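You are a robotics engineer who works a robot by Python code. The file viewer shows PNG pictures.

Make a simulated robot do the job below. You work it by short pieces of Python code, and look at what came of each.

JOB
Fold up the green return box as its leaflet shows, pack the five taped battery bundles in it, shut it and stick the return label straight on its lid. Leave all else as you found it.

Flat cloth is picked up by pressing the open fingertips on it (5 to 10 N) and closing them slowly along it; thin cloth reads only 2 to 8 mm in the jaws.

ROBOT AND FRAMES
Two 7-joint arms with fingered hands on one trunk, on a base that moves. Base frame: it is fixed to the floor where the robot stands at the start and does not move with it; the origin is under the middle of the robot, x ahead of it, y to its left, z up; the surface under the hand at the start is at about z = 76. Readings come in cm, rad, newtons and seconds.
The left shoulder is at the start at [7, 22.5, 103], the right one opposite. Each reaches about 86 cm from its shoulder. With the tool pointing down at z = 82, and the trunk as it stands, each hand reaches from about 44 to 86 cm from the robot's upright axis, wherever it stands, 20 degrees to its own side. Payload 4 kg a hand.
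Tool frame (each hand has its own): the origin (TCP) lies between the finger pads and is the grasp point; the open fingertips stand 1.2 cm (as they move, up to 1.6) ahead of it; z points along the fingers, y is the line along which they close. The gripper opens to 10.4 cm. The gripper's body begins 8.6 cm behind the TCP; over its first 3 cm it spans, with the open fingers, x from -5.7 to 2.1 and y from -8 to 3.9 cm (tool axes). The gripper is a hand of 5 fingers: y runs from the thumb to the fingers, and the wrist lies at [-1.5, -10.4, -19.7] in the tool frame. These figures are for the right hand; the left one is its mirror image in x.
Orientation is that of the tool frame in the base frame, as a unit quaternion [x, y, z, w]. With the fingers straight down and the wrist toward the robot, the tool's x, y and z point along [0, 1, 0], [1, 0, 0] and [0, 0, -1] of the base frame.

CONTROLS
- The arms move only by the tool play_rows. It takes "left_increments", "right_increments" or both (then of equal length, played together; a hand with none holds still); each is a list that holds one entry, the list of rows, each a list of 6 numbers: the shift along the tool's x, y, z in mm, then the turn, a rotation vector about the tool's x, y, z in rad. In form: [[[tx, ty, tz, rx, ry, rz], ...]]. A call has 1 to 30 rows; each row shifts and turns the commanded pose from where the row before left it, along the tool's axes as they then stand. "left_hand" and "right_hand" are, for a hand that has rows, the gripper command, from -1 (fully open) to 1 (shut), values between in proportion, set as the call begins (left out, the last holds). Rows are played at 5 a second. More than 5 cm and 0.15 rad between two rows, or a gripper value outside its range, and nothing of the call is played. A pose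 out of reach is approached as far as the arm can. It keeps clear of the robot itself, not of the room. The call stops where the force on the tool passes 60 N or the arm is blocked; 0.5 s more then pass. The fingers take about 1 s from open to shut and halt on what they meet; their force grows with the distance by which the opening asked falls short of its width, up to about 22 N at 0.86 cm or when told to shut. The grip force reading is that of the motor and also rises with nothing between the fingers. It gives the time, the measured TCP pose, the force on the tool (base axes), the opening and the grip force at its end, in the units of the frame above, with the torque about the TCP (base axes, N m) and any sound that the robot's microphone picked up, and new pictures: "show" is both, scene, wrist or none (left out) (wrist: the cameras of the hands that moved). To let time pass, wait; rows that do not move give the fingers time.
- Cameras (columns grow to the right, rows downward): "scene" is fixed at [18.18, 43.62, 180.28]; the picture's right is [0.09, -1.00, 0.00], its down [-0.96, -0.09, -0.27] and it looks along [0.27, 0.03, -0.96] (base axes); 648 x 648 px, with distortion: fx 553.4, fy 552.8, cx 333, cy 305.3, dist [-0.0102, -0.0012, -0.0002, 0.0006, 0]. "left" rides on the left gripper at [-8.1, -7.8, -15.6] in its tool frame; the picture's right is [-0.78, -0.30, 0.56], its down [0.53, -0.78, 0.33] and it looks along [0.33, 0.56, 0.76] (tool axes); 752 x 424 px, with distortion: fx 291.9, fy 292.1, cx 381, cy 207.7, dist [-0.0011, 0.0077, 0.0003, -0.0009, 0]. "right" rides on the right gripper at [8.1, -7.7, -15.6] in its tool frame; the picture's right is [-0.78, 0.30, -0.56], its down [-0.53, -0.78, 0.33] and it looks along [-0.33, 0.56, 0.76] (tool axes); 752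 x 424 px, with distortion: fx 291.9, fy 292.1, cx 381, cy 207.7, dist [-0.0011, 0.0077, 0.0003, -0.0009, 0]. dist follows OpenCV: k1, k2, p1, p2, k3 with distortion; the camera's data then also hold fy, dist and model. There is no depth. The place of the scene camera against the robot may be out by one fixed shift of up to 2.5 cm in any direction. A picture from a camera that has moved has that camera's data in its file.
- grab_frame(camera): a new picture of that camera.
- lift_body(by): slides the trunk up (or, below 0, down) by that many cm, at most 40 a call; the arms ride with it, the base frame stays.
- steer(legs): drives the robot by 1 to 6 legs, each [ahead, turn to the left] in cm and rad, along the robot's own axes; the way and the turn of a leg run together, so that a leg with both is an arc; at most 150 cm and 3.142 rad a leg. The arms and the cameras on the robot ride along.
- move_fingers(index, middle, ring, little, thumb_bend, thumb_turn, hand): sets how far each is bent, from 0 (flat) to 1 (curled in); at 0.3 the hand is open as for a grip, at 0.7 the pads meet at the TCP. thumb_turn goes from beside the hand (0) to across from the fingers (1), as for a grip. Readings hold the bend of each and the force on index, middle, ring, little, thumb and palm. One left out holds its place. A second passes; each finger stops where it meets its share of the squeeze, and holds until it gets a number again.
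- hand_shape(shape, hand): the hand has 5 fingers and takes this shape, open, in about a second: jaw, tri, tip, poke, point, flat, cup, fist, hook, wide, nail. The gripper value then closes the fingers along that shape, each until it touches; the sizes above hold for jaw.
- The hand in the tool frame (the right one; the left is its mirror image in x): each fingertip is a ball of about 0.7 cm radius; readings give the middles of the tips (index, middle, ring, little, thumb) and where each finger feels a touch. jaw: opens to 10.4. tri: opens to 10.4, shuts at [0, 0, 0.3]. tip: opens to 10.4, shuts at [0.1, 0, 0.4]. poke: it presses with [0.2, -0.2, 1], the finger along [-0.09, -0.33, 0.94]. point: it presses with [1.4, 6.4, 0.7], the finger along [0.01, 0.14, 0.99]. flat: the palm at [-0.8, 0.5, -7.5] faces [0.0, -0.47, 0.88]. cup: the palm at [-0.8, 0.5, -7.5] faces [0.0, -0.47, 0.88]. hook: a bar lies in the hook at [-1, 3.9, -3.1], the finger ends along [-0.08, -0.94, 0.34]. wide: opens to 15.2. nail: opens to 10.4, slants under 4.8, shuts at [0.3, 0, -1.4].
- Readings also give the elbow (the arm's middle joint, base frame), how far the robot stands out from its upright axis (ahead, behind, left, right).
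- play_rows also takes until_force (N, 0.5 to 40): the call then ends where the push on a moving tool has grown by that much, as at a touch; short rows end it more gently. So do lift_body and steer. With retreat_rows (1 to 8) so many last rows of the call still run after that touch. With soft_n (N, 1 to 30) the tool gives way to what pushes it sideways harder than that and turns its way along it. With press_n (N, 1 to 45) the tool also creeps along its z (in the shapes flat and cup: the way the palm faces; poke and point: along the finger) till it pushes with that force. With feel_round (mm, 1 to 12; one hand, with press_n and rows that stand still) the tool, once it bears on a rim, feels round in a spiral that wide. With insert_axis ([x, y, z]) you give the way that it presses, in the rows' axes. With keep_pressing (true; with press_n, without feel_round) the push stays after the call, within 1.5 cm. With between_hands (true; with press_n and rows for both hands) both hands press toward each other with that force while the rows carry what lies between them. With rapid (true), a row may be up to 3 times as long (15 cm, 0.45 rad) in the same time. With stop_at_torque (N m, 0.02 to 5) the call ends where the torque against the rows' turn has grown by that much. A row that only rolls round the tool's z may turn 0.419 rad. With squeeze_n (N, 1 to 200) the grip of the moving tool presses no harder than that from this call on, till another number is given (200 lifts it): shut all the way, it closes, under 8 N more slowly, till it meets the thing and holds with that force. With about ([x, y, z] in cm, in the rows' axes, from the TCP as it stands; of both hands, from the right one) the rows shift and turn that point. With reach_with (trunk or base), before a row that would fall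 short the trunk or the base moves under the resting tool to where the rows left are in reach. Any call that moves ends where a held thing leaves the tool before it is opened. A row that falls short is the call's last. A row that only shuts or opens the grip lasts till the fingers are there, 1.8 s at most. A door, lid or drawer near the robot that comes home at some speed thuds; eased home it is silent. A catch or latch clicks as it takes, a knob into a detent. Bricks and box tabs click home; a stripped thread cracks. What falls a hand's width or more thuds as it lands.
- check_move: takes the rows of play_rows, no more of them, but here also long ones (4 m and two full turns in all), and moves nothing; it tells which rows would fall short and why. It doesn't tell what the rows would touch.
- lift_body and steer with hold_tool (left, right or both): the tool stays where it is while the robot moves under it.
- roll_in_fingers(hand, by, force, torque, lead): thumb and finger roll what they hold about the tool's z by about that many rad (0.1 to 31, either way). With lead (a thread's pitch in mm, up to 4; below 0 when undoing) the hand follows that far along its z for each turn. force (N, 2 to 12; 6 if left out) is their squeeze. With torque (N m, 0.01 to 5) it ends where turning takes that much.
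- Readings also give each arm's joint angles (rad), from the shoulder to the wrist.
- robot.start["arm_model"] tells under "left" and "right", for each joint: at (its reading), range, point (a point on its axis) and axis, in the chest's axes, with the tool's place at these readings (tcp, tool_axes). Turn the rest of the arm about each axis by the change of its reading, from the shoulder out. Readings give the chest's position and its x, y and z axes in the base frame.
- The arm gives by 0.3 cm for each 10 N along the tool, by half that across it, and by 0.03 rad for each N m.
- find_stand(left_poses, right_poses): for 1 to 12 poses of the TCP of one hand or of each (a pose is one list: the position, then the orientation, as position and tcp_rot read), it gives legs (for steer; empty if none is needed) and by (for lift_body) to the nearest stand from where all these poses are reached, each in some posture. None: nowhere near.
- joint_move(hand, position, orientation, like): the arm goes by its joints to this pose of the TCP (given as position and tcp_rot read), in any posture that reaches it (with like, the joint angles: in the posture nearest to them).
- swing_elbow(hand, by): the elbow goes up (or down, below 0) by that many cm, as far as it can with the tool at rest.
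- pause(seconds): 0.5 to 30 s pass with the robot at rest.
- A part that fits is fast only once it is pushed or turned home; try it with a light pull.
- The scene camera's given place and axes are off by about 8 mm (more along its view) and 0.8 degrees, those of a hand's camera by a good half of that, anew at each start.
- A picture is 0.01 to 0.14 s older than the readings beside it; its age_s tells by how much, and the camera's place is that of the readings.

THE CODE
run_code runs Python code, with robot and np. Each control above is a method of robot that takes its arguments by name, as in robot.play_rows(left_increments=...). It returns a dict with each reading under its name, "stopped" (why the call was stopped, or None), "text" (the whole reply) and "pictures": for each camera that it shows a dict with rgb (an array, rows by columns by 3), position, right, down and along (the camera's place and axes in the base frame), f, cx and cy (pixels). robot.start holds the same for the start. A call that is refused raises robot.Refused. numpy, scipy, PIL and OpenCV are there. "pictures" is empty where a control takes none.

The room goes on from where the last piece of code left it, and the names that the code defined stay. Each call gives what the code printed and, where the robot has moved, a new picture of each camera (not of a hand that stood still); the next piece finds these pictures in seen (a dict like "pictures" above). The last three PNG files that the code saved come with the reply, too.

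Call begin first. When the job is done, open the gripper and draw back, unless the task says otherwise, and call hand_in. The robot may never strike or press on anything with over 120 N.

Request:
begin()

```text
The code runs in /workdir/runs/start0.
t: 0.0
left_position: [19.04, 58.68, 98.41]
left_tcp_rot: [0.707, 0.707, 0.001, 0.0]
left_contact_force: [-0.6, 0.3, 0.5]
left_moment: [0.01, -0.01, -0.01]
left_grip_width: 10.36
left_grasp_force: 0.1
left_shape: jaw
left_bend: [0.3, 0.3, 0.3, 0.3, 0.3, 0.97]
left_finger forces: [0.0, 0.1, 0.1, 0.1, 0.0, 0.0]
left_fingertips: [[-0.56, 5.84, 0.24], [1.12, 5.91, 0.36], [2.71, 5.98, 0.03], [4.29, 5.75, -2.02], [-0.02, -5.86, 0.18]]
left_joint angles: [2.227, 0.422, 1.218, 1.894, 1.447, 1.897, 0.803]
left_elbow: [29.9, 37.83, 121.54]
right_position: [50.11, 9.11, 105.71]
right_tcp_rot: [0.707, 0.707, 0.0, 0.001]
right_contact_force: [0.5, 0.2, -1.1]
right_moment: [-0.02, -0.02, 0.0]
right_grip_width: 10.33
right_grasp_force: 0.0
right_shape: jaw
right_bend: [0.3, 0.3, 0.3, 0.3, 0.3, 0.97]
right_finger forces: [0.0, 0.1, 0.0, 0.1, 0.0, 0.1]
right_fingertips: [[0.63, 5.79, 0.39], [-1.1, 5.94, 0.38], [-2.86, 5.89, -0.05], [-4.29, 5.65, -1.83], [-0.02, -5.92, 0.17]]
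right_joint angles: [2.044, 0.059, -1.415, 1.494, -1.756, 1.7, -1.731]
right_elbow: [36.31, -22.59, 118.32]
trunk travel left (down, up): [-52.5, 41.5]
robot x, y, heading: [-0.02, 0.08, 0.002]
stands out: [57.7, 27.0, 65.5, 30.8]
chest position: [0.01, -0.02, 103.02]
chest axes: [[1.0, 0.0, -0.0002], [0.0, 1.0, -0.0002], [0.0002, 0.0002, 1.0]]
at 0 s; pictures: scene, right, left
```

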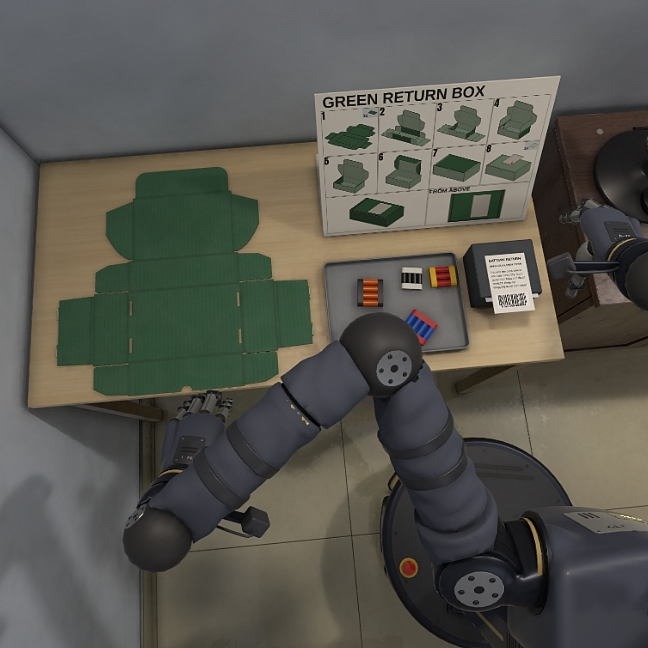

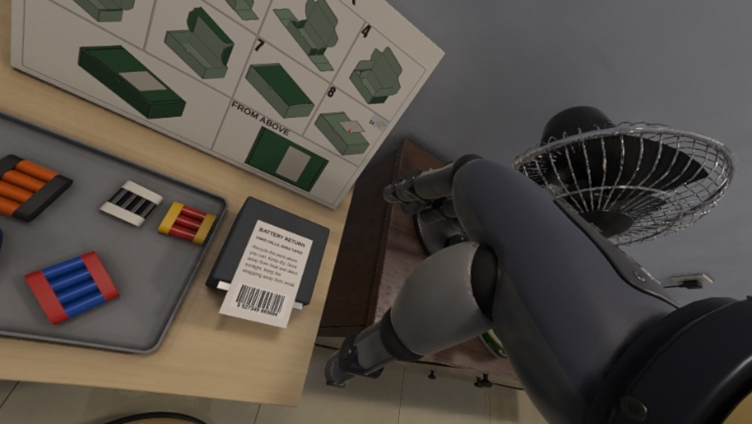

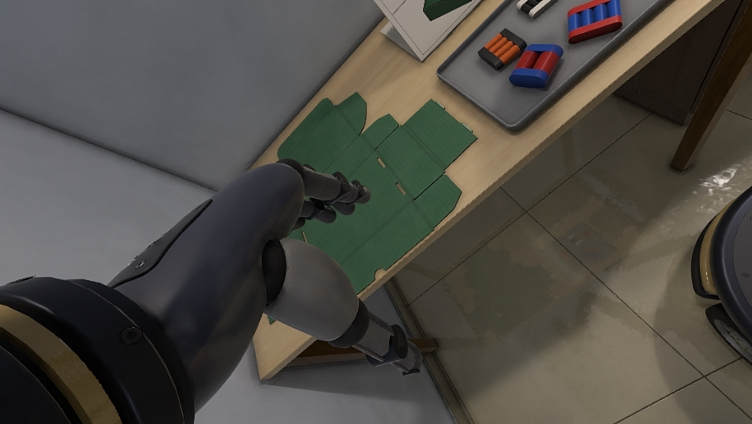

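```python
import cv2, numpy as np, json, time
from PIL import Image
print(robot.start.keys())
P=robot.start['pictures']
for k,v in P.items():
    print(k,{a:b for a,b in v.items() if a!='rgb'})
print(robot.start['arm_model'])
im=P['scene']['rgb']
Image.fromarray(im[60:250,300:570]).resize((1350,950),Image.LANCZOS).save('leaf.png')
Image.fromarray(im[150:420,20:340]).resize((1280,1080),Image.LANCZOS).save('blank.png')
```

```text
dict_keys(['stopped', 'text', 't', 'left_position', 'left_tcp_rot', 'left_contact_force', 'left_moment', 'left_grip_width', 'left_grasp_force', 'left_shape', 'left_bend', 'left_finger forces', 'left_fingertips', 'left_joint angles', 'left_elbow', 'right_position', 'right_tcp_rot', 'right_contact_force', 'right_moment', 'right_grip_width', 'right_grasp_force', 'right_shape', 'right_bend', 'right_finger forces', 'right_fingertips', 'right_joint angles', 'right_elbow', 'trunk travel left (down, up)', 'robot x, y, heading', 'stands out', 'chest position', 'chest axes', 'pictures', 'arm_model'])
scene {'position': array([ 18.18,  43.62, 180.28]), 'right': array([ 0.0948, -0.9955,  0.    ]), 'down': array([-0.9594, -0.0913, -0.2669]), 'along': array([ 0.2657,  0.0253, -0.9637]), 'f': 553.4, 'cx': 333.0, 'cy': 305.3, 'fy': 552.8, 'dist': array([-0.0102, -0.0012, -0.0002,  0.0006,  0.    ]), 'model': 'radial', 'age_s': 0.043}
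right {'position': array([ 42.11,  17.18, 121.11]), 'right': array([ 0.2942, -0.7767,  0.5569]), 'down': array([-0.7789, -0.5326, -0.3313]), 'along': array([ 0.5539, -0.3363, -0.7616]), 'f': 291.9, 'cx': 381.0, 'cy': 207.7, 'fy': 292.1, 'dist': array([-0.0011,  0.0077,  0.0003, -0.0009,  0.    ]), 'model': 'radial', 'age_s': 0.046}
left {'position': array([ 11.28,  50.67, 114.05]), 'right': array([-0.2966, -0.7766, -0.5558]), 'down': array([-0.7771,  0.5345, -0.3322]), 'along': array([ 0.5551,  0.3334, -0.7621]), 'f': 291.9, 'cx': 381.0, 'cy': 207.7, 'fy': 292.1, 'dist': array([-0.0011,  0.0077,  0.0003, -0.0009,  0.    ]), 'model': 'radial', 'age_s': 0.024}
{'left': {'at': [2.22739, 0.42289, 1.21894, 1.89333, 1.4467, 1.8963, 0.80303], 'range': [[-1.15192, 2.96706], [-0.40143, 2.56563], [-2.56563, 2.56563], [0.03491, 2.51327], [-2.86234, 2.86234], [-2.00713, 2.00713], [-3.00197, 3.00197]], 'point': [[6.98, 15.48, 0.01], [6.98, 22.48, 0.01], [14.13, 26.54, 5.53], [29.79, 37.73, 18.46], [23.71, 45.82, 18.15], [8.57, 60.19, 15.19], [11.88, 60.19, 10.79]], 'axis': [[0.0, -1.0, -0.0002], [-0.6105, -0.0002, 0.792], [-0.7222, -0.4104, -0.5568], [-0.4611, -0.3144, 0.8298], [0.7179, -0.6818, 0.1406], [-0.5746, -0.6944, -0.4332], [-0.6019, -0.0001, 0.7986]], 'slides': [False, False, False, False, False, False, False], 'tcp': [19.02, 58.69, -4.54], 'tool_axes': [[0.0001, 1.0, 0.0002], [1.0, -0.0001, 0.0001], [0.0001, 0.0002, -1.0]]}, 'right': {'at': [2.04361, 0.05882, -1.41529, 1.49313, -1.75545, 1.70047, -1.73224], 'range': [[-1.15192, 2.96706], [-0.40143, 2.56563], [-2.56563, 2.56563], [0.03491, 2.51327], [-2.86234, 2.86234], [-2.00713, 2.00713], [-3.00197, 3.00197]], 'point': [[6.98, -15.52, 0.0], [6.98, -22.52, 0.0], [15.78, -23.1, 4.5], [36.27, -22.49, 15.34], [38.55, -13.05,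 18.19], [39.6, 7.58, 22.39], [42.91, 7.58, 18.0]], 'axis': [[0.0, -1.0, -0.0002], [0.4555, 0.0002, -0.8903], [0.8887, -0.0588, 0.4547], [-0.4581, -0.1547, 0.8754], [0.0501, 0.9787, 0.1992], [-0.7883, 0.1613, -0.5938], [0.6017, -0.0003, -0.7988]], 'slides': [False, False, False, False, False, False, False], 'tcp': [50.05, 9.07, 2.67], 'tool_axes': [[0.0006, 1.0, 0.0001], [1.0, -0.0006, -0.0002], [-0.0002, 0.0001, -1.0]]}}
at 0 s; pictures: leaf.png, blank.png
```

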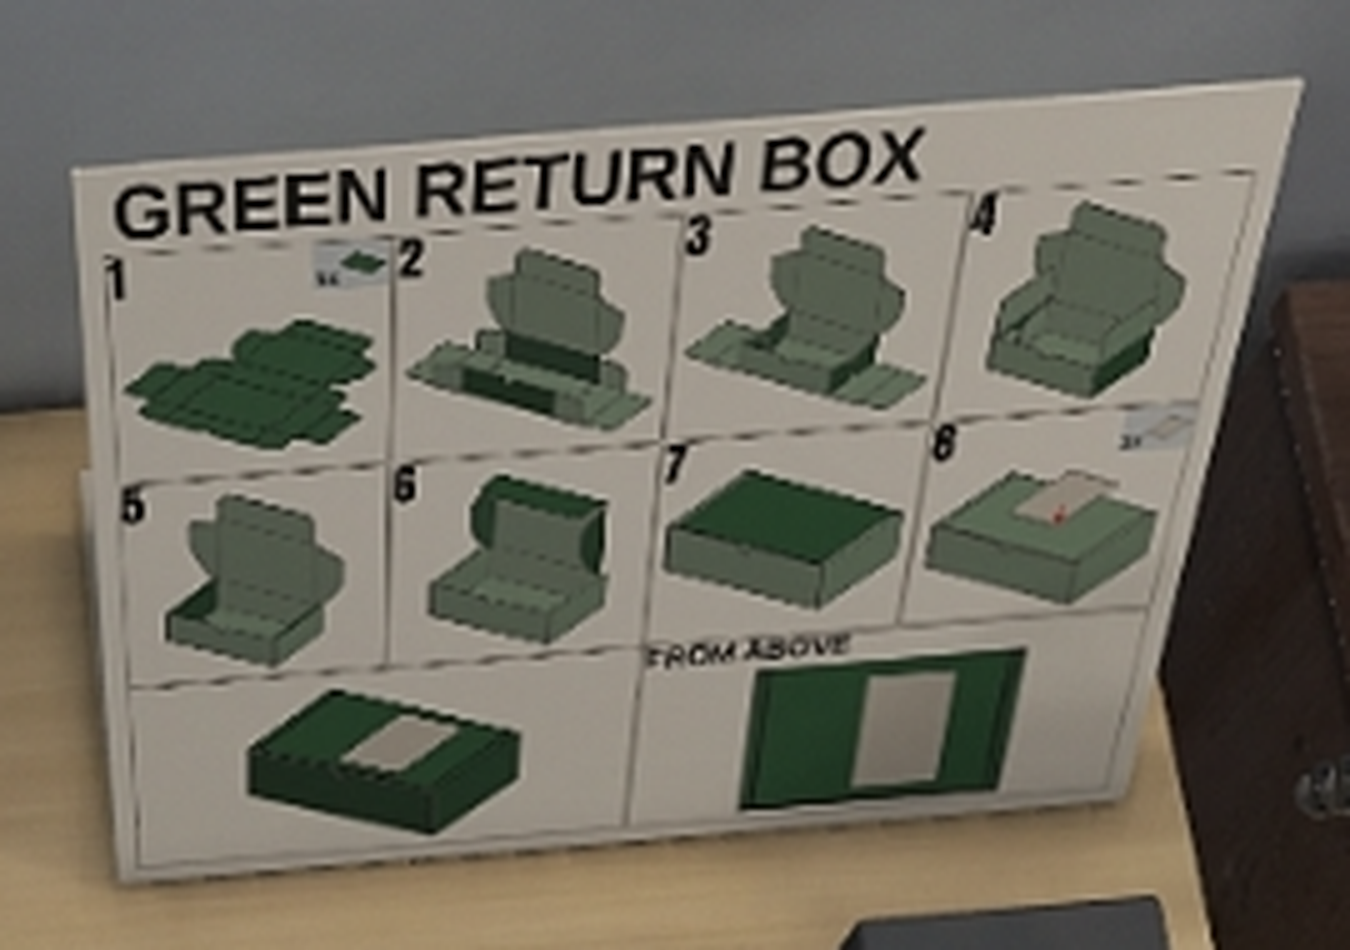

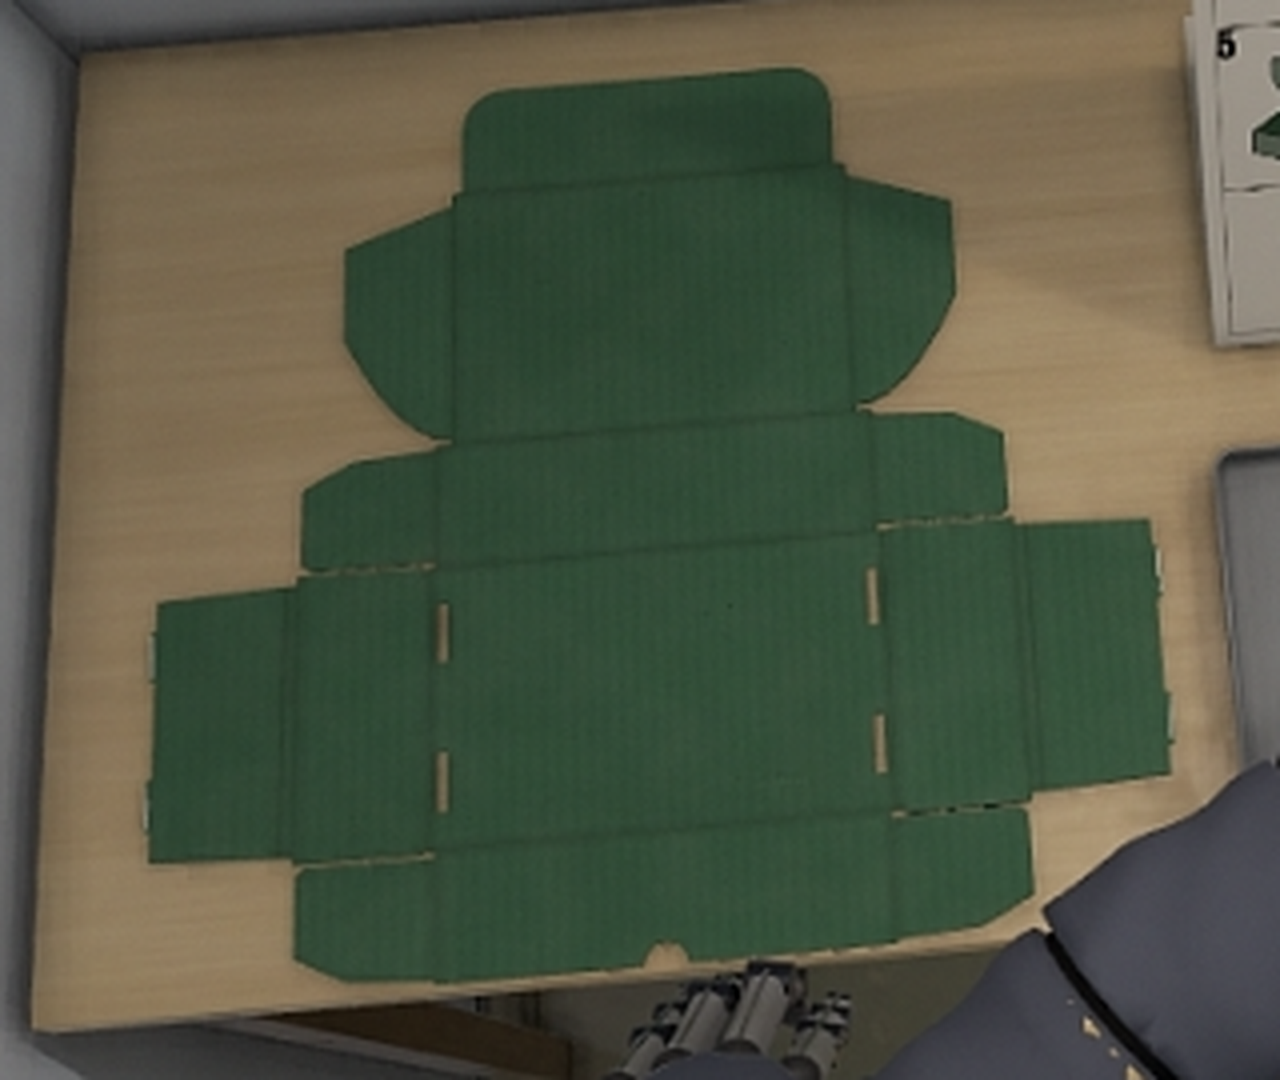

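```python
lib = r'''
import cv2, numpy as np, json, time
from PIL import Image, ImageDraw
from scipy.spatial.transform import Rotation as Rot, Slerp
np.set_printoptions(precision=2,suppress=True,linewidth=160)
def Kof(c): return np.array([[c['f'],0,c['cx']],[0,c.get('fy',c['f']),c['cy']],[0,0,1.]])
def Rof(c): return np.array([c['right'],c['down'],c['along']],float)
def proj(c,P):
    P=np.asarray(P,float); sh=P.shape[:-1]
    X=(P.reshape(-1,3)-c['position'])@Rof(c).T
    z=np.where(X[:,2]>1e-3,X[:,2],1e-3)
    x=X[:,0]/z; y=X[:,1]/z
    k1,k2,p1,p2,k3=c['dist']
    r2=np.minimum(x*x+y*y,6); g=1+k1*r2+k2*r2**2+k3*r2**3
    xd=x*g+2*p1*x*y+p2*(r2+2*x*x); yd=y*g+p1*(r2+2*y*y)+2*p2*x*y
    return np.stack([c['f']*xd+c['cx'],c.get('fy',c['f'])*yd+c['cy']],-1).reshape(sh+(2,))
def ray(c,uv):
    p=cv2.undistortPoints(np.array([[uv]],float),Kof(c),np.array(c['dist'],float))[0,0]
    d=np.array([p[0],p[1],1.])@Rof(c); return d/np.linalg.norm(d)
def onz(c,uv,z):
    d=ray(c,uv); return c['position']+d*(z-c['position'][2])/d[2]
def tri(obs):
    A=np.zeros((3,3)); b=np.zeros(3)
    for c,uv in obs:
        d=ray(c,uv); M=np.eye(3)-np.outer(d,d); A+=M; b+=M@c['position']
    p=np.linalg.solve(A,b)
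    return p,[float(np.linalg.norm(np.cross(p-c['position'],ray(c,uv)))) for c,uv in obs]
def ortho(c,x0,x1,y0,y1,z,s=12,name=None,grid=5,gain=1.0):
    # up = +x, left = +y
    xs=x1-(np.arange(int((x1-x0)*s))+.5)/s; ys=y1-(np.arange(int((y1-y0)*s))+.5)/s
    X,Y=np.meshgrid(xs,ys,indexing='ij')
    uv=proj(c,np.stack([X,Y,np.full_like(X,z)],-1)).astype(np.float32)
    im=cv2.remap(np.ascontiguousarray(c['rgb']),uv[...,0],uv[...,1],cv2.INTER_CUBIC)
    im=np.clip(im.astype(float)*gain,0,255).astype(np.uint8)
    if grid:
        ov=im.copy()
        for x in np.arange(np.ceil(x0/grid)*grid,x1,grid):
            r=int((x1-x)*s); cv2.line(ov,(0,r),(im.shape[1],r),(255,255,255),1)
        for y in np.arange(np.ceil(y0/grid)*grid,y1,grid):
            q=int((y1-y)*s); cv2.line(ov,(q,0),(q,im.shape[0]),(255,255,255),1)
        im=cv2.addWeighted(im,.75,ov,.25,0)
        for x in np.arange(np.ceil(x0/grid)*grid,x1,grid):
            cv2.putText(im,'%g'%x,(2,int((x1-x)*s)-2),0,.45,(255,255,0),1)
        for y in np.arange(np.ceil(y0/grid)*grid,y1,grid):
            cv2.putText(im,'%g'%y,(int((y1-y)*s)+2,12),0,.45,(255,255,0),1)
    if name: Image.fromarray(im).save(name)
    return im
def crop(c,u0,v0,u1,v1,k,name,gain=1.0):
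    im=c['rgb'][v0:v1,u0:u1]
    im=np.clip(im.astype(float)*gain,0,255).astype(np.uint8)
    Image.fromarray(im).resize((int(im.shape[1]*k),int(im.shape[0]*k)),Image.LANCZOS).save(name)
'''
open('lib.py','w').write(lib); exec(lib)
S0=P['scene']
ortho(S0,20,95,0,110,76,s=12,name='o.png');
print(robot.start['text'])
```

```text
t: 0.0
left_position: [19.04, 58.68, 98.41]
left_tcp_rot: [0.707, 0.707, 0.001, 0.0]
left_contact_force: [-0.6, 0.3, 0.5]
left_moment: [0.01, -0.01, -0.01]
left_grip_width: 10.36
left_grasp_force: 0.1
left_shape: jaw
left_bend: [0.3, 0.3, 0.3, 0.3, 0.3, 0.97]
left_finger forces: [0.0, 0.1, 0.1, 0.1, 0.0, 0.0]
left_fingertips: [[-0.56, 5.84, 0.24], [1.12, 5.91, 0.36], [2.71, 5.98, 0.03], [4.29, 5.75, -2.02], [-0.02, -5.86, 0.18]]
left_joint angles: [2.227, 0.422, 1.218, 1.894, 1.447, 1.897, 0.803]
left_elbow: [29.9, 37.83, 121.54]
right_position: [50.11, 9.11, 105.71]
right_tcp_rot: [0.707, 0.707, 0.0, 0.001]
right_contact_force: [0.5, 0.2, -1.1]
right_moment: [-0.02, -0.02, 0.0]
right_grip_width: 10.33
right_grasp_force: 0.0
right_shape: jaw
right_bend: [0.3, 0.3, 0.3, 0.3, 0.3, 0.97]
right_finger forces: [0.0, 0.1, 0.0, 0.1, 0.0, 0.1]
right_fingertips: [[0.63, 5.79, 0.39], [-1.1, 5.94, 0.38], [-2.86, 5.89, -0.05], [-4.29, 5.65, -1.83], [-0.02, -5.92, 0.17]]
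right_joint angles: [2.044, 0.059, -1.415, 1.494, -1.756, 1.7, -1.731]
right_elbow: [36.31, -22.59, 118.32]
trunk travel left (down, up): [-52.5, 41.5]
robot x, y, heading: [-0.02, 0.08, 0.002]
stands out: [57.7, 27.0, 65.5, 30.8]
chest position: [0.01, -0.02, 103.02]
chest axes: [[1.0, 0.0, -0.0002], [0.0, 1.0, -0.0002], [0.0002, 0.0002, 1.0]]
at 0 s; pictures: o.png
```

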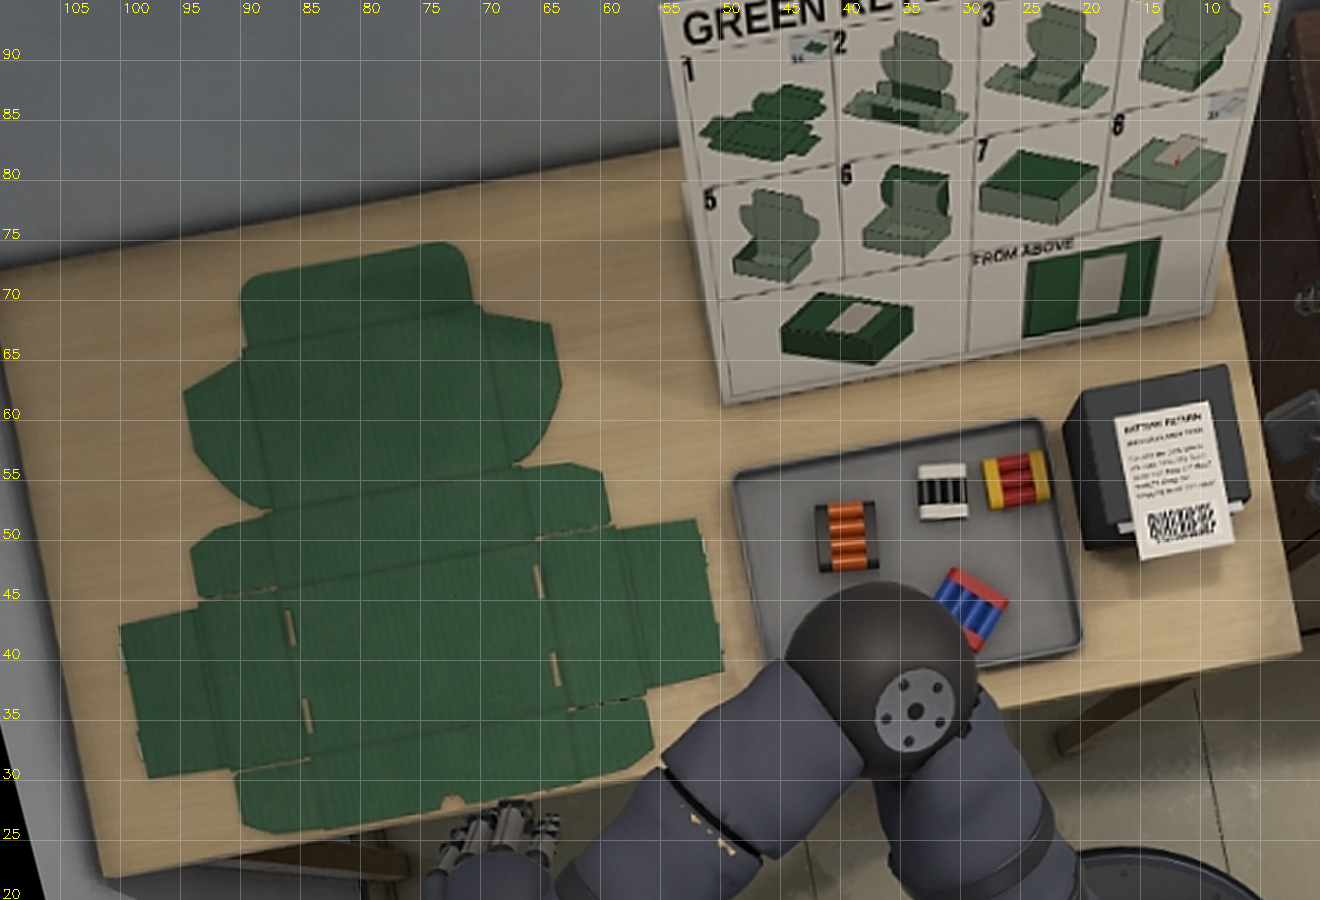

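```python
lib2 = r'''
from scipy.optimize import least_squares
AM=robot.start['arm_model']
ST={'r':robot.start}
def upd(r):
    if r is not None and 'left_position' in r: ST['r']=r
    return r
def pose(h,r=None):
    r=r or ST['r']; return np.array(r[h+'_position'],float),Rot.from_quat(r[h+'_tcp_rot']).as_matrix()
def chest(r=None):
    r=r or ST['r']; return np.array(r['chest position'],float),np.array(r['chest axes'],float).T
def fk(h,q,ch=None):
    m=AM[h]; R=np.eye(3); t=np.zeros(3); pts=[]
    for i in range(7):
        a=np.array(m['axis'][i]); a=a/np.linalg.norm(a); p=np.array(m['point'][i])
        pts.append(R@p+t)
        Ri=Rot.from_rotvec(a*(q[i]-m['at'][i])).as_matrix()
        t=t+R@(p-Ri@p); R=R@Ri
    P=R@np.array(m['tcp'])+t; A=R@np.array(m['tool_axes']).T
    cp,cR=ch or chest()
    return cp+cR@P, cR@A, np.array(pts)@cR.T+cp
def ik(h,P,R,q0,ch=None,w=0.02,elb=None):
    lo,hi=np.array(AM[h]['range']).T; q0=np.clip(q0,lo+.021,hi-.021)
    def f(q):
        p,A,pts=fk(h,q,ch)
        e=[p-P,20*Rot.from_matrix(A@R.T).as_rotvec(),w*(q-q0)]
        if elb is not None: e.append(0.01*(pts[3]-elb))
        return np.concatenate(e)
    s=least_squares(f,q0,bounds=(lo+.02,hi-.02))
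    return s.x,np.linalg.norm(s.fun[:6])
def brief(r=None,hs=('left','right')):
    r=r or ST['r']
    print('t',r['t'],'stopped:',r.get('stopped'))
    for h in hs:
        print(' ',h,'p',np.array(r[h+'_position']),'F',np.array(r[h+'_contact_force']),'w',r[h+'_grip_width'],'ff',r[h+'_finger forces'],'elb',r[h+'_elbow'],'q',np.array(r[h+'_joint angles']))
def rows_from(p,R,targets):
    rows=[]
    for P2,R2 in targets:
        rows.append([float(v) for v in np.r_[R.T@(P2-p)*10,Rot.from_matrix(R.T@R2).as_rotvec()]]); p,R=P2,R2
    return rows
def interp(p,R,P2,R2,step=3.0,rstep=0.12,n=None):
    rv=Rot.from_matrix(R.T@R2).as_rotvec()
    n=n or max(1,int(np.ceil(max(np.linalg.norm(P2-p)/step,np.linalg.norm(rv)/rstep))))
    return [(p+(P2-p)*k/n,R@Rot.from_rotvec(rv*k/n).as_matrix()) for k in range(1,n+1)]
def Rz(a): return Rot.from_euler('z',a,degrees=True).as_matrix()
def Ry(a): return Rot.from_euler('y',a,degrees=True).as_matrix()
def Rx(a): return Rot.from_euler('x',a,degrees=True).as_matrix()
DOWN=np.array([[0,1,0],[1,0,0],[0,0,-1.]]).T
'''
open('lib2.py','w').write(lib2); exec(lib2)
for h in ('left','right'):
    print(fk(h,robot.start[h+'_joint angles']))
    print(pose(h))
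    print(fk(h,np.zeros(7)))
# table corners
for uv in [(28,407),(564,357),(40,162),(316,143)]:
    print(uv,onz(S0,uv,76))
# floor skirting
for uv in [(158,430),(158,640),(141,430),(141,640)]:
    print(uv,onz(S0,uv,0))
```

```text
(array([19.04, 58.65, 98.5 ]), array([[ 0.,  1.,  0.],
       [ 1., -0.,  0.],
       [ 0.,  0., -1.]]), array([[  6.99,  15.46, 103.03],
       [  6.99,  22.46, 103.02],
       [ 14.15,  26.51, 108.54],
       [ 29.82,  37.69, 121.47],
       [ 23.74,  45.77, 121.17],
       [  8.59,  60.14, 118.23],
       [ 11.9 ,  60.14, 113.83]]))
(array([19.04, 58.68, 98.41]), array([[-0.,  1.,  0.],
       [ 1., -0.,  0.],
       [ 0.,  0., -1.]]))
(array([ 3.44, 20.96, 16.97]), array([[-0. ,  0.8, -0.6],
       [ 1. ,  0. ,  0. ],
       [ 0. , -0.6, -0.8]]), array([[  6.99,  15.46, 103.03],
       [  6.99,  22.46, 103.03],
       [  6.99,  22.46,  93.12],
       [  8.99,  22.47,  70.02],
       [  6.98,  22.47,  60.1 ],
       [  6.97,  22.47,  39.02],
       [  6.97,  22.46,  33.51]]))
(array([ 50.05,   9.07, 105.7 ]), array([[ 0.,  1.,  0.],
       [ 1., -0.,  0.],
       [ 0.,  0., -1.]]), array([[  6.99, -15.54, 103.02],
       [  6.99, -22.54, 103.02],
       [ 15.79, -23.12, 107.52],
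       [ 36.28, -22.51, 118.37],
       [ 38.55, -13.07, 121.22],
       [ 39.58,   7.56, 125.41],
       [ 42.9 ,   7.56, 121.03]]))
(array([ 50.11,   9.11, 105.71]), array([[ 0.,  1.,  0.],
       [ 1.,  0., -0.],
       [-0.,  0., -1.]]))
(array([  3.45, -21.04,  16.98]), array([[-0. ,  0.8, -0.6],
       [ 1. ,  0. ,  0. ],
       [ 0. , -0.6, -0.8]]), array([[  6.99, -15.54, 103.02],
       [  6.99, -22.54, 103.02],
       [  6.99, -22.54,  93.12],
       [  8.98, -22.54,  70.02],
       [  6.98, -22.53,  60.1 ],
       [  6.97, -22.53,  39.02],
       [  6.97, -22.53,  33.52]]))
(28, 407) [ 21.87 101.23  76.  ]
(564, 357) [40.9   1.51 76.  ]
(40, 162) [ 72.4  111.09  76.  ]
(316, 143) [82.34 53.37 76.  ]
(158, 430) [21.48 99.99 -0.  ]
(158, 640) [-37.65  89.49   0.  ]
(141, 430) [ 20.96 105.4    0.  ]
(141, 640) [-38.15  94.43   0.  ]
at 0 s; pictures: none, as the robot has not moved
```

```python
lib3 = r'''
def play(**k):
    return upd(robot.play_rows(**k))
def path(tl=None,tr=None,gl=None,gr=None,**k):
    # tl,tr: lists of absolute (P,R); start from measured pose
    rl=rows_from(*pose('left'),tl) if tl else None
    rr=rows_from(*pose('right'),tr) if tr else None
    n=max(len(rl or []),len(rr or []))
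    if rl: rl+= [[0.]*6]*(n-len(rl))
    if rr: rr+= [[0.]*6]*(n-len(rr))
    for i in range(0,n,30):
        a=dict(k)
        if rl:
            a['left_increments']=[rl[i:i+30]]
            if gl is not None: a['left_hand']=gl
        if rr:
            a['right_increments']=[rr[i:i+30]]
            if gr is not None: a['right_hand']=gr
        r=play(**a)
        if r['stopped']: print('STOPPED:',r['stopped']); break
    return r
def go(h,P,R=None,step=3.0,rstep=0.12,g=None,n=None,**k):
    p,A=pose(h); R=A if R is None else R
    t=interp(p,A,np.array(P,float),R,step,rstep,n)
    return path(tl=t,gl=g,**k) if h=='left' else path(tr=t,gr=g,**k)
def chk(h,P,R):
    rows=rows_from(*pose(h),[(np.array(P,float),R)])
    r=robot.check_move(**{h+'_increments':[rows]}); return r['text']
def quat(R): return [float(v) for v in Rot.from_matrix(R).as_quat()]
TH0=10.9; TO=np.array([21.87,101.23,76.]); TR=Rz(TH0)
def toT(p): return (np.asarray(p,float)-TO)@TR
def frT(p): return np.asarray(p,float)@TR.T+TO
'''
open('lib3.py','w').write(lib3); exec(lib3)
r=upd(robot.lift_body(by=20)); brief()
print(chk('left',[32,22,110],Rz(-30)@DOWN))
print(chk('right',[32,-15,110],Rz(30)@DOWN))
print(r['text'])
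```

```text
t 3.1 stopped: None
  left p [ 19.11  58.7  118.52] F [-0.2  0.4 -0.3] w 10.36 ff [0.1, 0.0, 0.0, 0.0, 0.1, 0.1] elb [29.65, 37.57, 141.31] q [2.23 0.42 1.22 1.89 1.45 1.9  0.81]
  right p [ 50.14   9.19 125.51] F [ 0.1 -0.3 -0.2] w 10.33 ff [0.0, 0.1, 0.0, 0.0, 0.0, 0.0] elb [36.41, -22.57, 138.07] q [ 2.04  0.06 -1.42  1.49 -1.76  1.7  -1.73]
left hand would fall short: row 1 (row 1: joint 4 at its end (1 is at the shoulder); short by 16.0 cm and 0.209 rad; the last pose is in reach with the trunk moved by -10.0 cm; with reach_with the robot looks for a place from which the rows are in reach)
left fingertips at the last pose, as now bent (base frame): [[36.6, 18.6, 109.6], [37.6, 20.0, 109.5], [38.5, 21.4, 109.9], [39.0, 22.9, 111.8], [26.8, 25.0, 109.8]]
right hand would fall short: row 1 (row 1: joint 4 at its end (1 is at the shoulder); short by 7.7 cm and 0.105 rad; the last pose is in reach with the trunk moved by -10.0 cm; with reach_with the robot looks for a place from which the rows are in reach)
right fingertips at the last pose, as now bent (base frame): [[36.6, -11.6, 109.8], [37.5, -13.1, 109.7], [38.4, -14.5, 110.1], [39.0, -15.9, 112.0], [26.8, -18.0, 109.9]]
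t: 3.1
left_position: [19.11, 58.7, 118.52]
left_tcp_rot: [0.707, 0.707, 0.001, 0.0]
left_contact_force: [-0.2, 0.4, -0.3]
left_moment: [0.0, -0.01, 0.0]
left_grip_width: 10.36
left_grasp_force: 0.2
left_shape: jaw
left_bend: [0.3, 0.3, 0.3, 0.3, 0.3, 0.97]
left_finger forces: [0.1, 0.0, 0.0, 0.0, 0.1, 0.1]
left_fingertips: [[-0.56, 5.84, 0.24], [1.12, 5.91, 0.36], [2.71, 5.98, 0.03], [4.29, 5.75, -2.02], [-0.02, -5.86, 0.18]]
left_joint angles: [2.227, 0.421, 1.22, 1.894, 1.447, 1.895, 0.805]
left_elbow: [29.65, 37.57, 141.31]
right_position: [50.14, 9.19, 125.51]
right_tcp_rot: [0.707, 0.707, 0.0, 0.001]
right_contact_force: [0.1, -0.3, -0.2]
right_moment: [-0.02, 0.0, 0.0]
right_grip_width: 10.33
right_grasp_force: 0.0
right_shape: jaw
right_bend: [0.3, 0.3, 0.3, 0.3, 0.3, 0.97]
right_finger forces: [0.0, 0.1, 0.0, 0.0, 0.0, 0.0]
right_fingertips: [[0.63, 5.79, 0.39], [-1.1, 5.94, 0.38], [-2.86, 5.89, -0.05], [-4.29, 5.65, -1.83], [-0.02, -5.92, 0.17]]
right_joint angles: [2.042, 0.058, -1.415, 1.492, -1.756, 1.7, -1.733]
right_elbow: [36.41, -22.57, 138.07]
trunk travel left (down, up): [-72.5, 21.5]
robot x, y, heading: [-0.02, 0.08, 0.002]
stands out: [57.8, 27.0, 65.4, 30.8]
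chest position: [0.14, -0.07, 122.97]
chest axes: [[1.0, 0.0, -0.0004], [0.0, 1.0, -0.0002], [0.0004, 0.0002, 1.0]]
at 3 s; pictures: scene, right, left
```

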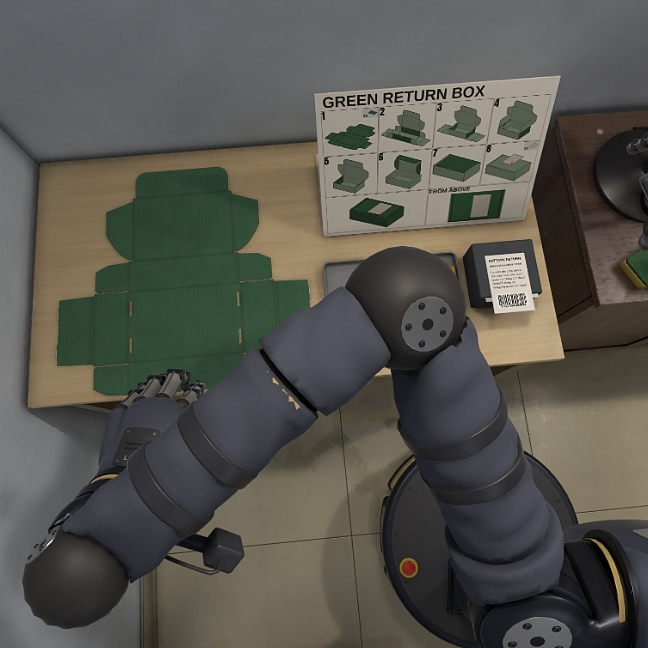

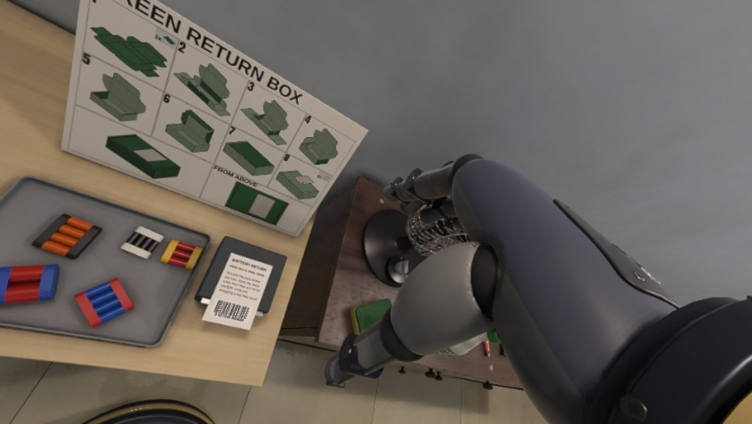

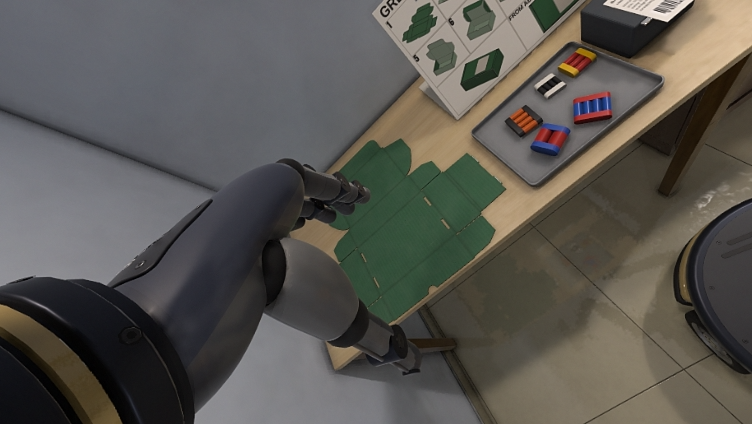

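```python
for h,s in (('left',1),('right',-1)):
    best=[]
    rng=np.random.default_rng(0)
    lo,hi=np.array(AM[h]['range']).T
    Pt=np.array([36,s*18,100.]); Rt=Rz(-s*10)@DOWN
    for i in range(25):
        q,e=ik(h,Pt,Rt,rng.uniform(lo,hi))
        if e<0.05: best.append((fk(h,q)[2][3],q))
    for el,q in sorted(best,key=lambda t:t[0][2]): print(h,el,q)
```

```text
at 3 s; pictures: none, as the robot has not moved
```

```python
def ik(h,P,R,q0,ch=None,w=0.02,elb=None,we=0.02):
    lo,hi=np.array(AM[h]['range']).T; q0=np.clip(q0,lo+.021,hi-.021)
    def f(q,w,we):
        p,A,pts=fk(h,q,ch)
        e=[p-P,20*Rot.from_matrix(A@R.T).as_rotvec(),w*(q-q0)]
        if elb is not None: e.append(we*(pts[3]-elb))
        return np.concatenate(e)
    s=least_squares(f,q0,bounds=(lo+.02,hi-.02),args=(w,we),max_nfev=60)
    return s.x,np.linalg.norm(s.fun[:6])
for h,s in (('left',1),('right',-1)):
    for Pt in ([36,s*18,100.],[42,s*18,95.],[48,s*15,100.],[50,s*10,80.]):
        Rt=Rz(-s*10)@DOWN
        q,e=ik(h,np.array(Pt),Rt,np.array([0,0.3,0,1.8,0,0,0.]))
        print(h,Pt,round(e,2),q,fk(h,q)[2][3],fk(h,q)[2][5])
```

```text
left [36, 18, 100.0] 3.68 [ 1.47  1.12 -1.56  2.49  0.99 -1.35  1.24] [ 23.17  51.27 121.33] [ 31.24  21.27 120.62]
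left [42, 18, 95.0] 0.0 [ 0.19  0.47 -0.29  2.43  0.37 -1.78  0.43] [14.58 36.73 94.12] [ 31.97  21.3  114.73]
left [48, 15, 100.0] 0.0 [ 0.47  0.28 -0.32  2.25  0.33 -1.94  0.36] [23.29 30.88 95.41] [ 37.97  18.3  119.73]
left [50, 10, 80.0] 0.0 [ 0.08 -0.01 -0.28  1.87 -0.05 -1.3   0.11] [11.58 21.62 90.22] [39.97 13.3  99.73]
right [36, -18, 100.0] 3.67 [ 0.46  0.63 -0.4   2.49  0.72 -1.99  0.72] [ 20.78 -41.37  99.43] [ 31.22 -21.18 120.61]
right [42, -18, 95.0] 0.0 [ 0.17  0.41 -0.26  2.43  0.33 -1.8   0.37] [ 14.32 -35.14  93.24] [ 31.97 -21.29 114.72]
right [48, -15, 100.0] 0.0 [ 0.47  0.27 -0.32  2.25  0.32 -1.94  0.36] [ 23.33 -30.78  95.34] [ 37.97 -18.29 119.72]
right [50, -10, 80.0] 0.0 [ 0.07 -0.03 -0.27  1.87 -0.07 -1.3   0.09] [ 11.46 -21.17  90.22] [ 39.97 -13.29  99.72]
at 3 s; pictures: none, as the robot has not moved
```

```python
def jm(h,P,R,q0=None,like=None):
    if like is None:
        q,e=ik(h,np.array(P,float),R,np.array([0.2,0.3,0,1.9,0,-1.2,0.]) if q0 is None else q0)
        print('ik',round(e,2),q,'elbow',fk(h,q)[2][3])
        like=q
    return upd(robot.joint_move(hand=h,position=[float(v) for v in P],orientation=quat(R),like=[float(v) for v in like]))
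r=upd(robot.lift_body(by=10))
try:
    jm('left',[47,25,112],Ry(-10)@DOWN); brief()
except robot.Refused as e: print('refused',e)
```

```text
ik 0.0 [ 0.29  0.21  0.06  2.41  0.23 -1.87  0.12] elbow [ 18.2   29.79 102.65]
refused it found no way there; nothing moved
at 5 s; pictures: scene, right, left
```

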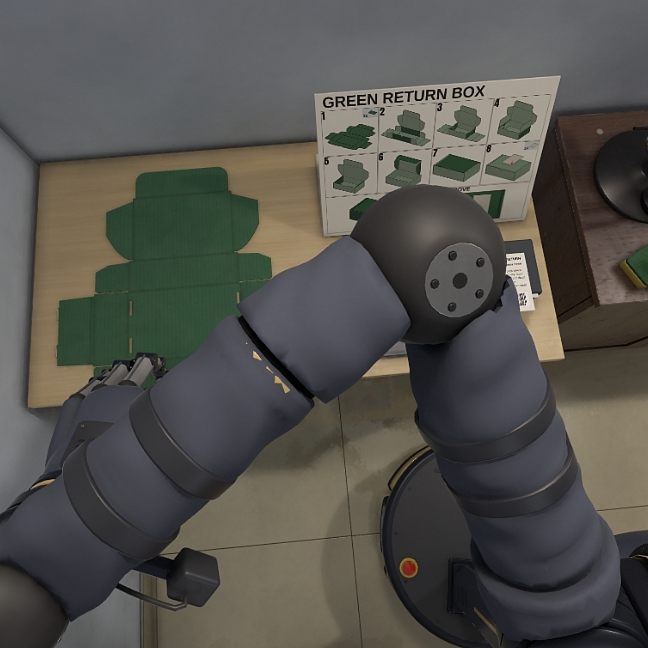

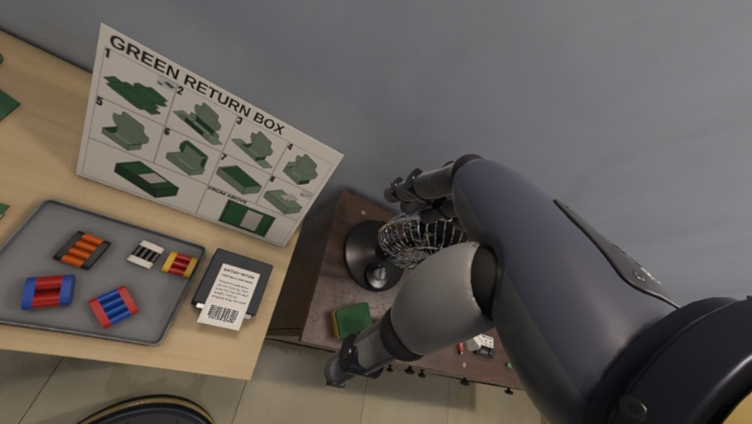

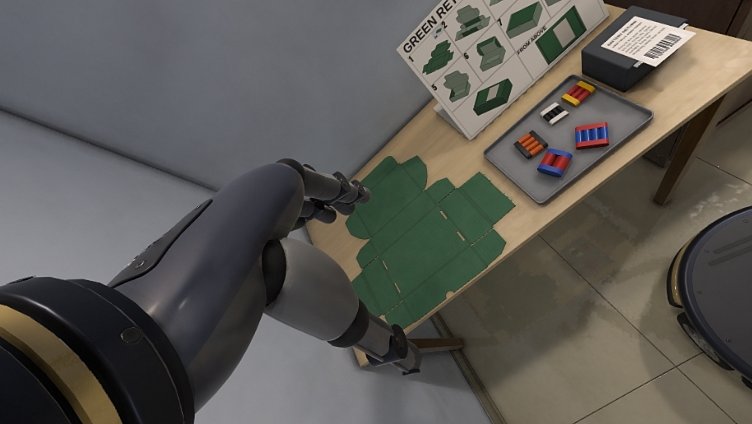

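```python
def simj(h,qs,n=6):
    for a,b in zip(qs[:-1],qs[1:]):
        for k in range(n+1):
            q=np.array(a)+(np.array(b)-np.array(a))*k/n
            p,A,pts=fk(h,q); print(h,q,'tcp',p,'wr',pts[5],'el',pts[3])
qL=np.array(ST['r']['left_joint angles']); qR=np.array(ST['r']['right_joint angles'])
simj('left',[qL,[0.29,0.21,0.06,2.0,0.23,-1.3,0.12]],8)
simj('right',[qR,[0.29,0.21,0.06,2.0,0.23,-1.3,0.12]],8)
```

```text
left [2.23 0.42 1.22 1.89 1.45 1.9  0.8 ] tcp [ 19.18  58.8  128.38] wr [  8.72  60.33 148.1 ] el [ 29.93  37.86 151.39]
left [1.98 0.4  1.07 1.91 1.29 1.5  0.72] tcp [  7.31  63.1  130.35] wr [ 11.91  58.04 151.66] el [ 33.98  36.97 145.79]
left [1.74 0.37 0.93 1.92 1.14 1.1  0.63] tcp [  0.02  64.31 142.76] wr [ 17.08  55.17 153.99] el [ 36.65  36.03 139.28]
left [1.5  0.34 0.79 1.93 0.99 0.7  0.55] tcp [  4.11  61.58 159.24] wr [ 23.59  51.75 154.27] el [ 37.72  35.05 132.2 ]
left [1.26 0.32 0.64 1.95 0.84 0.3  0.46] tcp [ 19.99  55.26 170.28] wr [ 30.54  47.85 151.99] el [ 37.08  34.02 124.94]
left [ 1.02  0.29  0.49  1.96  0.69 -0.1   0.38] tcp [ 41.42  46.84 168.72] wr [ 36.85  43.54 147.07] el [ 34.67  32.96 117.93]
left [ 0.77  0.26  0.35  1.97  0.53 -0.5   0.29] tcp [ 59.15  38.26 153.57] wr [ 41.5   38.9  139.83] el [ 30.58  31.87 111.6 ]
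left [ 0.53  0.24  0.21  1.99  0.38 -0.9   0.21] tcp [ 65.83  31.25 130.12] wr [ 43.64  34.03 131.02] el [ 24.99  30.76 106.38]
left [ 0.29  0.21  0.06  2.    0.23 -1.3   0.12] tcp [ 59.35  26.7  106.76] wr [ 42.79  29.02 121.62] el [ 18.21  29.63 102.62]
right [ 2.04  0.06 -1.42  1.49 -1.76  1.7  -1.73] tcp [ 50.2    9.25 135.65] wr [ 39.74   7.76 155.37] el [ 36.38 -22.31 148.3 ]
right [ 1.82  0.08 -1.23  1.55 -1.51  1.32 -1.5 ] tcp [ 41.78  19.82 135.6 ] wr [ 40.91   5.89 153.08] el [ 38.92 -23.03 141.91]
right [ 1.61  0.1  -1.05  1.62 -1.26  0.95 -1.27] tcp [ 36.24  23.54 144.94] wr [ 42.62   2.91 150.74] el [ 40.05 -23.81 135.1 ]
right [ 1.39  0.11 -0.86  1.68 -1.01  0.57 -1.04] tcp [ 39.3   18.88 156.35] wr [ 44.68  -1.08 147.8 ] el [ 39.73 -24.65 128.19]
right [ 1.17  0.13 -0.68  1.75 -0.76  0.2  -0.81] tcp [ 49.96   7.97 161.14] wr [ 46.65  -5.9  143.9 ] el [ 37.93 -25.54 121.47]
right [ 0.95  0.15 -0.49  1.81 -0.51 -0.18 -0.57] tcp [ 62.09  -4.97 155.06] wr [ 47.93 -11.33 138.95] el [ 34.72 -26.47 115.27]
right [ 0.73  0.17 -0.31  1.87 -0.27 -0.55 -0.34] tcp [ 69.2  -15.98 140.11] wr [ 47.95 -17.13 133.22] el [ 30.22 -27.43 109.88]
right [ 0.51  0.19 -0.12  1.94 -0.02 -0.93 -0.11] tcp [ 68.05 -23.09 122.09] wr [ 46.28 -23.03 127.22] el [ 24.63 -28.4  105.59]
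right [ 0.29  0.21  0.06  2.    0.23 -1.3   0.12] tcp [ 59.34 -26.45 106.77] wr [ 42.78 -28.76 121.62] el [ 18.21 -29.38 102.62]
at 5 s; pictures: none, as the robot has not moved
```

```python
WL=[qL,[1.2,0.35,0.8,2.0,1.2,1.7,0.6],[0.4,0.3,0.4,2.1,0.8,0.9,0.4],[0.1,0.25,0.1,2.2,0.3,-0.2,0.2],[0.0,0.2,0.0,2.25,0.1,-1.5,0.1]]
WR=[qR,[1.2,0.1,-0.8,2.0,-1.2,1.4,-1.2],[0.4,0.2,-0.3,2.2,-0.6,0.7,-0.6],[0.1,0.2,-0.1,2.25,-0.1,-0.2,-0.1],[0.0,0.2,0.0,2.25,0.1,-1.5,0.1]]
simj('left',WL,3); simj('right',WR,3)
```

```text
left [2.23 0.42 1.22 1.89 1.45 1.9  0.8 ] tcp [ 19.18  58.8  128.38] wr [  8.72  60.33 148.1 ] el [ 29.93  37.86 151.39]
left [1.88 0.4  1.08 1.93 1.36 1.83 0.74] tcp [ 13.15  58.98 128.32] wr [ 13.2   57.73 150.66] el [ 35.09  37.05 143.02]
left [1.54 0.37 0.94 1.96 1.28 1.77 0.67] tcp [  9.3   58.36 131.67] wr [ 19.72  54.62 151.12] el [ 37.24  36.19 133.26]
left [1.2  0.35 0.8  2.   1.2  1.7  0.6 ] tcp [  9.    56.87 136.46] wr [ 27.01  51.05 148.4 ] el [ 36.03  35.29 123.18]
left [1.2  0.35 0.8  2.   1.2  1.7  0.6 ] tcp [  9.    56.87 136.46] wr [ 27.01  51.05 148.4 ] el [ 36.03  35.29 123.18]
left [0.93 0.33 0.67 2.03 1.07 1.43 0.53] tcp [ 11.35  55.01 145.31] wr [ 32.36  47.39 144.2 ] el [ 32.75  34.6  115.89]
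left [0.67 0.32 0.53 2.07 0.93 1.17 0.47] tcp [ 20.12  50.78 151.41] wr [ 36.35  43.46 137.85] el [ 27.63  33.87 109.61]
left [0.4 0.3 0.4 2.1 0.8 0.9 0.4] tcp [ 32.46  44.53 151.01] wr [ 38.12  39.34 129.99] el [ 20.96  33.13 104.84]
left [0.4 0.3 0.4 2.1 0.8 0.9 0.4] tcp [ 32.46  44.53 151.01] wr [ 38.12  39.34 129.99] el [ 20.96  33.13 104.84]
left [0.3  0.28 0.3  2.13 0.63 0.53 0.33] tcp [ 43.28  37.4  148.63] wr [ 38.27  36.02 126.87] el [ 18.22  32.42 103.4 ]
left [0.2  0.27 0.2  2.17 0.47 0.17 0.27] tcp [ 52.13  30.67 140.73] wr [ 37.75  32.69 123.7 ] el [ 15.3   31.71 102.24]
left [ 0.1   0.25  0.1   2.2   0.3  -0.2   0.2 ] tcp [ 56.95  25.54 129.05] wr [ 36.57  29.41 120.65] el [ 12.24  30.99 101.39]
left [ 0.1   0.25  0.1   2.2   0.3  -0.2   0.2 ] tcp [ 56.95  25.54 129.05] wr [ 36.57  29.41 120.65] el [ 12.24  30.99 101.39]
left [ 0.07  0.23  0.07  2.22  0.23 -0.63  0.17] tcp [ 57.96  24.57 118.07] wr [ 35.94  28.13 119.76] el [ 11.2   30.39 101.08]
left [ 0.03  0.22  0.03  2.23  0.17 -1.07  0.13] tcp [ 54.38  24.61 107.57] wr [ 35.24  26.86 118.92] el [ 10.15  29.79 100.82]
left [-0.    0.2  -0.    2.25  0.1  -1.5   0.1 ] tcp [46.85 25.26 99.52] wr [ 34.47  25.63 118.16] el [  9.08  29.19 100.61]
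right [ 2.04  0.06 -1.42  1.49 -1.76  1.7  -1.73] tcp [ 50.2    9.25 135.65] wr [ 39.74   7.76 155.37] el [ 36.38 -22.31 148.3 ]
right [ 1.76  0.07 -1.21  1.66 -1.57  1.6  -1.56] tcp [ 39.58  14.74 130.31] wr [ 38.59   6.16 150.95] el [ 39.4  -22.88 139.95]
right [ 1.48  0.09 -1.01  1.83 -1.39  1.5  -1.38] tcp [ 29.57  15.91 131.65] wr [ 37.77   2.63 147.67] el [ 40.08 -23.52 131.07]
right [ 1.2  0.1 -0.8  2.  -1.2  1.4 -1.2] tcp [ 23.03  12.92 136.6 ] wr [ 37.32  -2.41 144.38] el [ 38.33 -24.24 122.3 ]
right [ 1.2  0.1 -0.8  2.  -1.2  1.4 -1.2] tcp [ 23.03  12.92 136.6 ] wr [ 37.32  -2.41 144.38] el [ 38.33 -24.24 122.3 ]
right [ 0.93  0.13 -0.63  2.07 -1.    1.17 -1.  ] tcp [ 25.04   9.3  143.48] wr [ 39.44  -7.3  139.3 ] el [ 34.46 -25.59 114.69]
right [ 0.67  0.17 -0.47  2.13 -0.8   0.93 -0.8 ] tcp [ 31.4    2.82 147.25] wr [ 40.07 -12.39 133.33] el [ 28.7  -26.97 108.37]
right [ 0.4  0.2 -0.3  2.2 -0.6  0.7 -0.6] tcp [ 39.22  -5.36 145.96] wr [ 38.83 -17.44 127.14] el [ 21.48 -28.36 103.8 ]
right [ 0.4  0.2 -0.3  2.2 -0.6  0.7 -0.6] tcp [ 39.22  -5.36 145.96] wr [ 38.83 -17.44 127.14] el [ 21.48 -28.36 103.8 ]
right [ 0.3   0.2  -0.23  2.22 -0.43  0.4  -0.43] tcp [ 46.65 -10.62 143.63] wr [ 38.07 -19.2  124.83] el [ 18.52 -28.48 102.55]
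right [ 0.2   0.2  -0.17  2.23 -0.27  0.1  -0.27] tcp [ 52.71 -15.38 137.52] wr [ 37.03 -20.95 122.58] el [ 15.45 -28.61 101.59]
right [ 0.1   0.2  -0.1   2.25 -0.1  -0.2  -0.1 ] tcp [ 56.14 -18.91 128.72] wr [ 35.72 -22.69 120.41] el [ 12.29 -28.74 100.94]
right [ 0.1   0.2  -0.1   2.25 -0.1  -0.2  -0.1 ] tcp [ 56.14 -18.91 128.72] wr [ 35.72 -22.69 120.41] el [ 12.29 -28.74 100.94]
right [ 0.07  0.2  -0.07  2.25 -0.03 -0.63 -0.03] tcp [ 57.6  -21.81 118.13] wr [ 35.35 -23.58 119.65] el [ 11.22 -28.81 100.8 ]
right [ 0.03  0.2  -0.03  2.25  0.03 -1.07  0.03] tcp [ 54.27 -23.87 107.68] wr [ 34.93 -24.47 118.9 ] el [ 10.15 -28.87 100.69]
right [-0.    0.2   0.    2.25  0.1  -1.5   0.1 ] tcp [ 46.84 -25.01  99.53] wr [ 34.46 -25.37 118.16] el [  9.07 -28.94 100.62]
at 5 s; pictures: none, as the robot has not moved
```

```python
r=upd(robot.steer(legs=[[0,0.70]])); print(r['stopped'],r['robot x, y, heading'])
def jq(h,q):
    p,A,_=fk(h,np.array(q,float))
    return upd(robot.joint_move(hand=h,position=[float(v) for v in p],orientation=quat(A),like=[float(v) for v in q]))
for q in WL[1:]:
    try:
        r=jq('left',q); brief(hs=['left'])
    except robot.Refused as e:
        print('refused',q,e); break
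```

```text
None [-0.17, 0.01, 0.698]
t 9.1 stopped: None
  left p [-29.52  49.21 136.43] F [0.2 0.7 0.1] w 10.39 ff [0.0, 0.1, 0.0, 0.0, 0.1, 0.1] elb [14.31, 44.85, 136.96] q [1.66 0.02 1.12 2.01 0.81 1.2  0.92]
refused [0.4, 0.3, 0.4, 2.1, 0.8, 0.9, 0.4] it found no way there; nothing moved
at 9 s; pictures: scene, right, left
```

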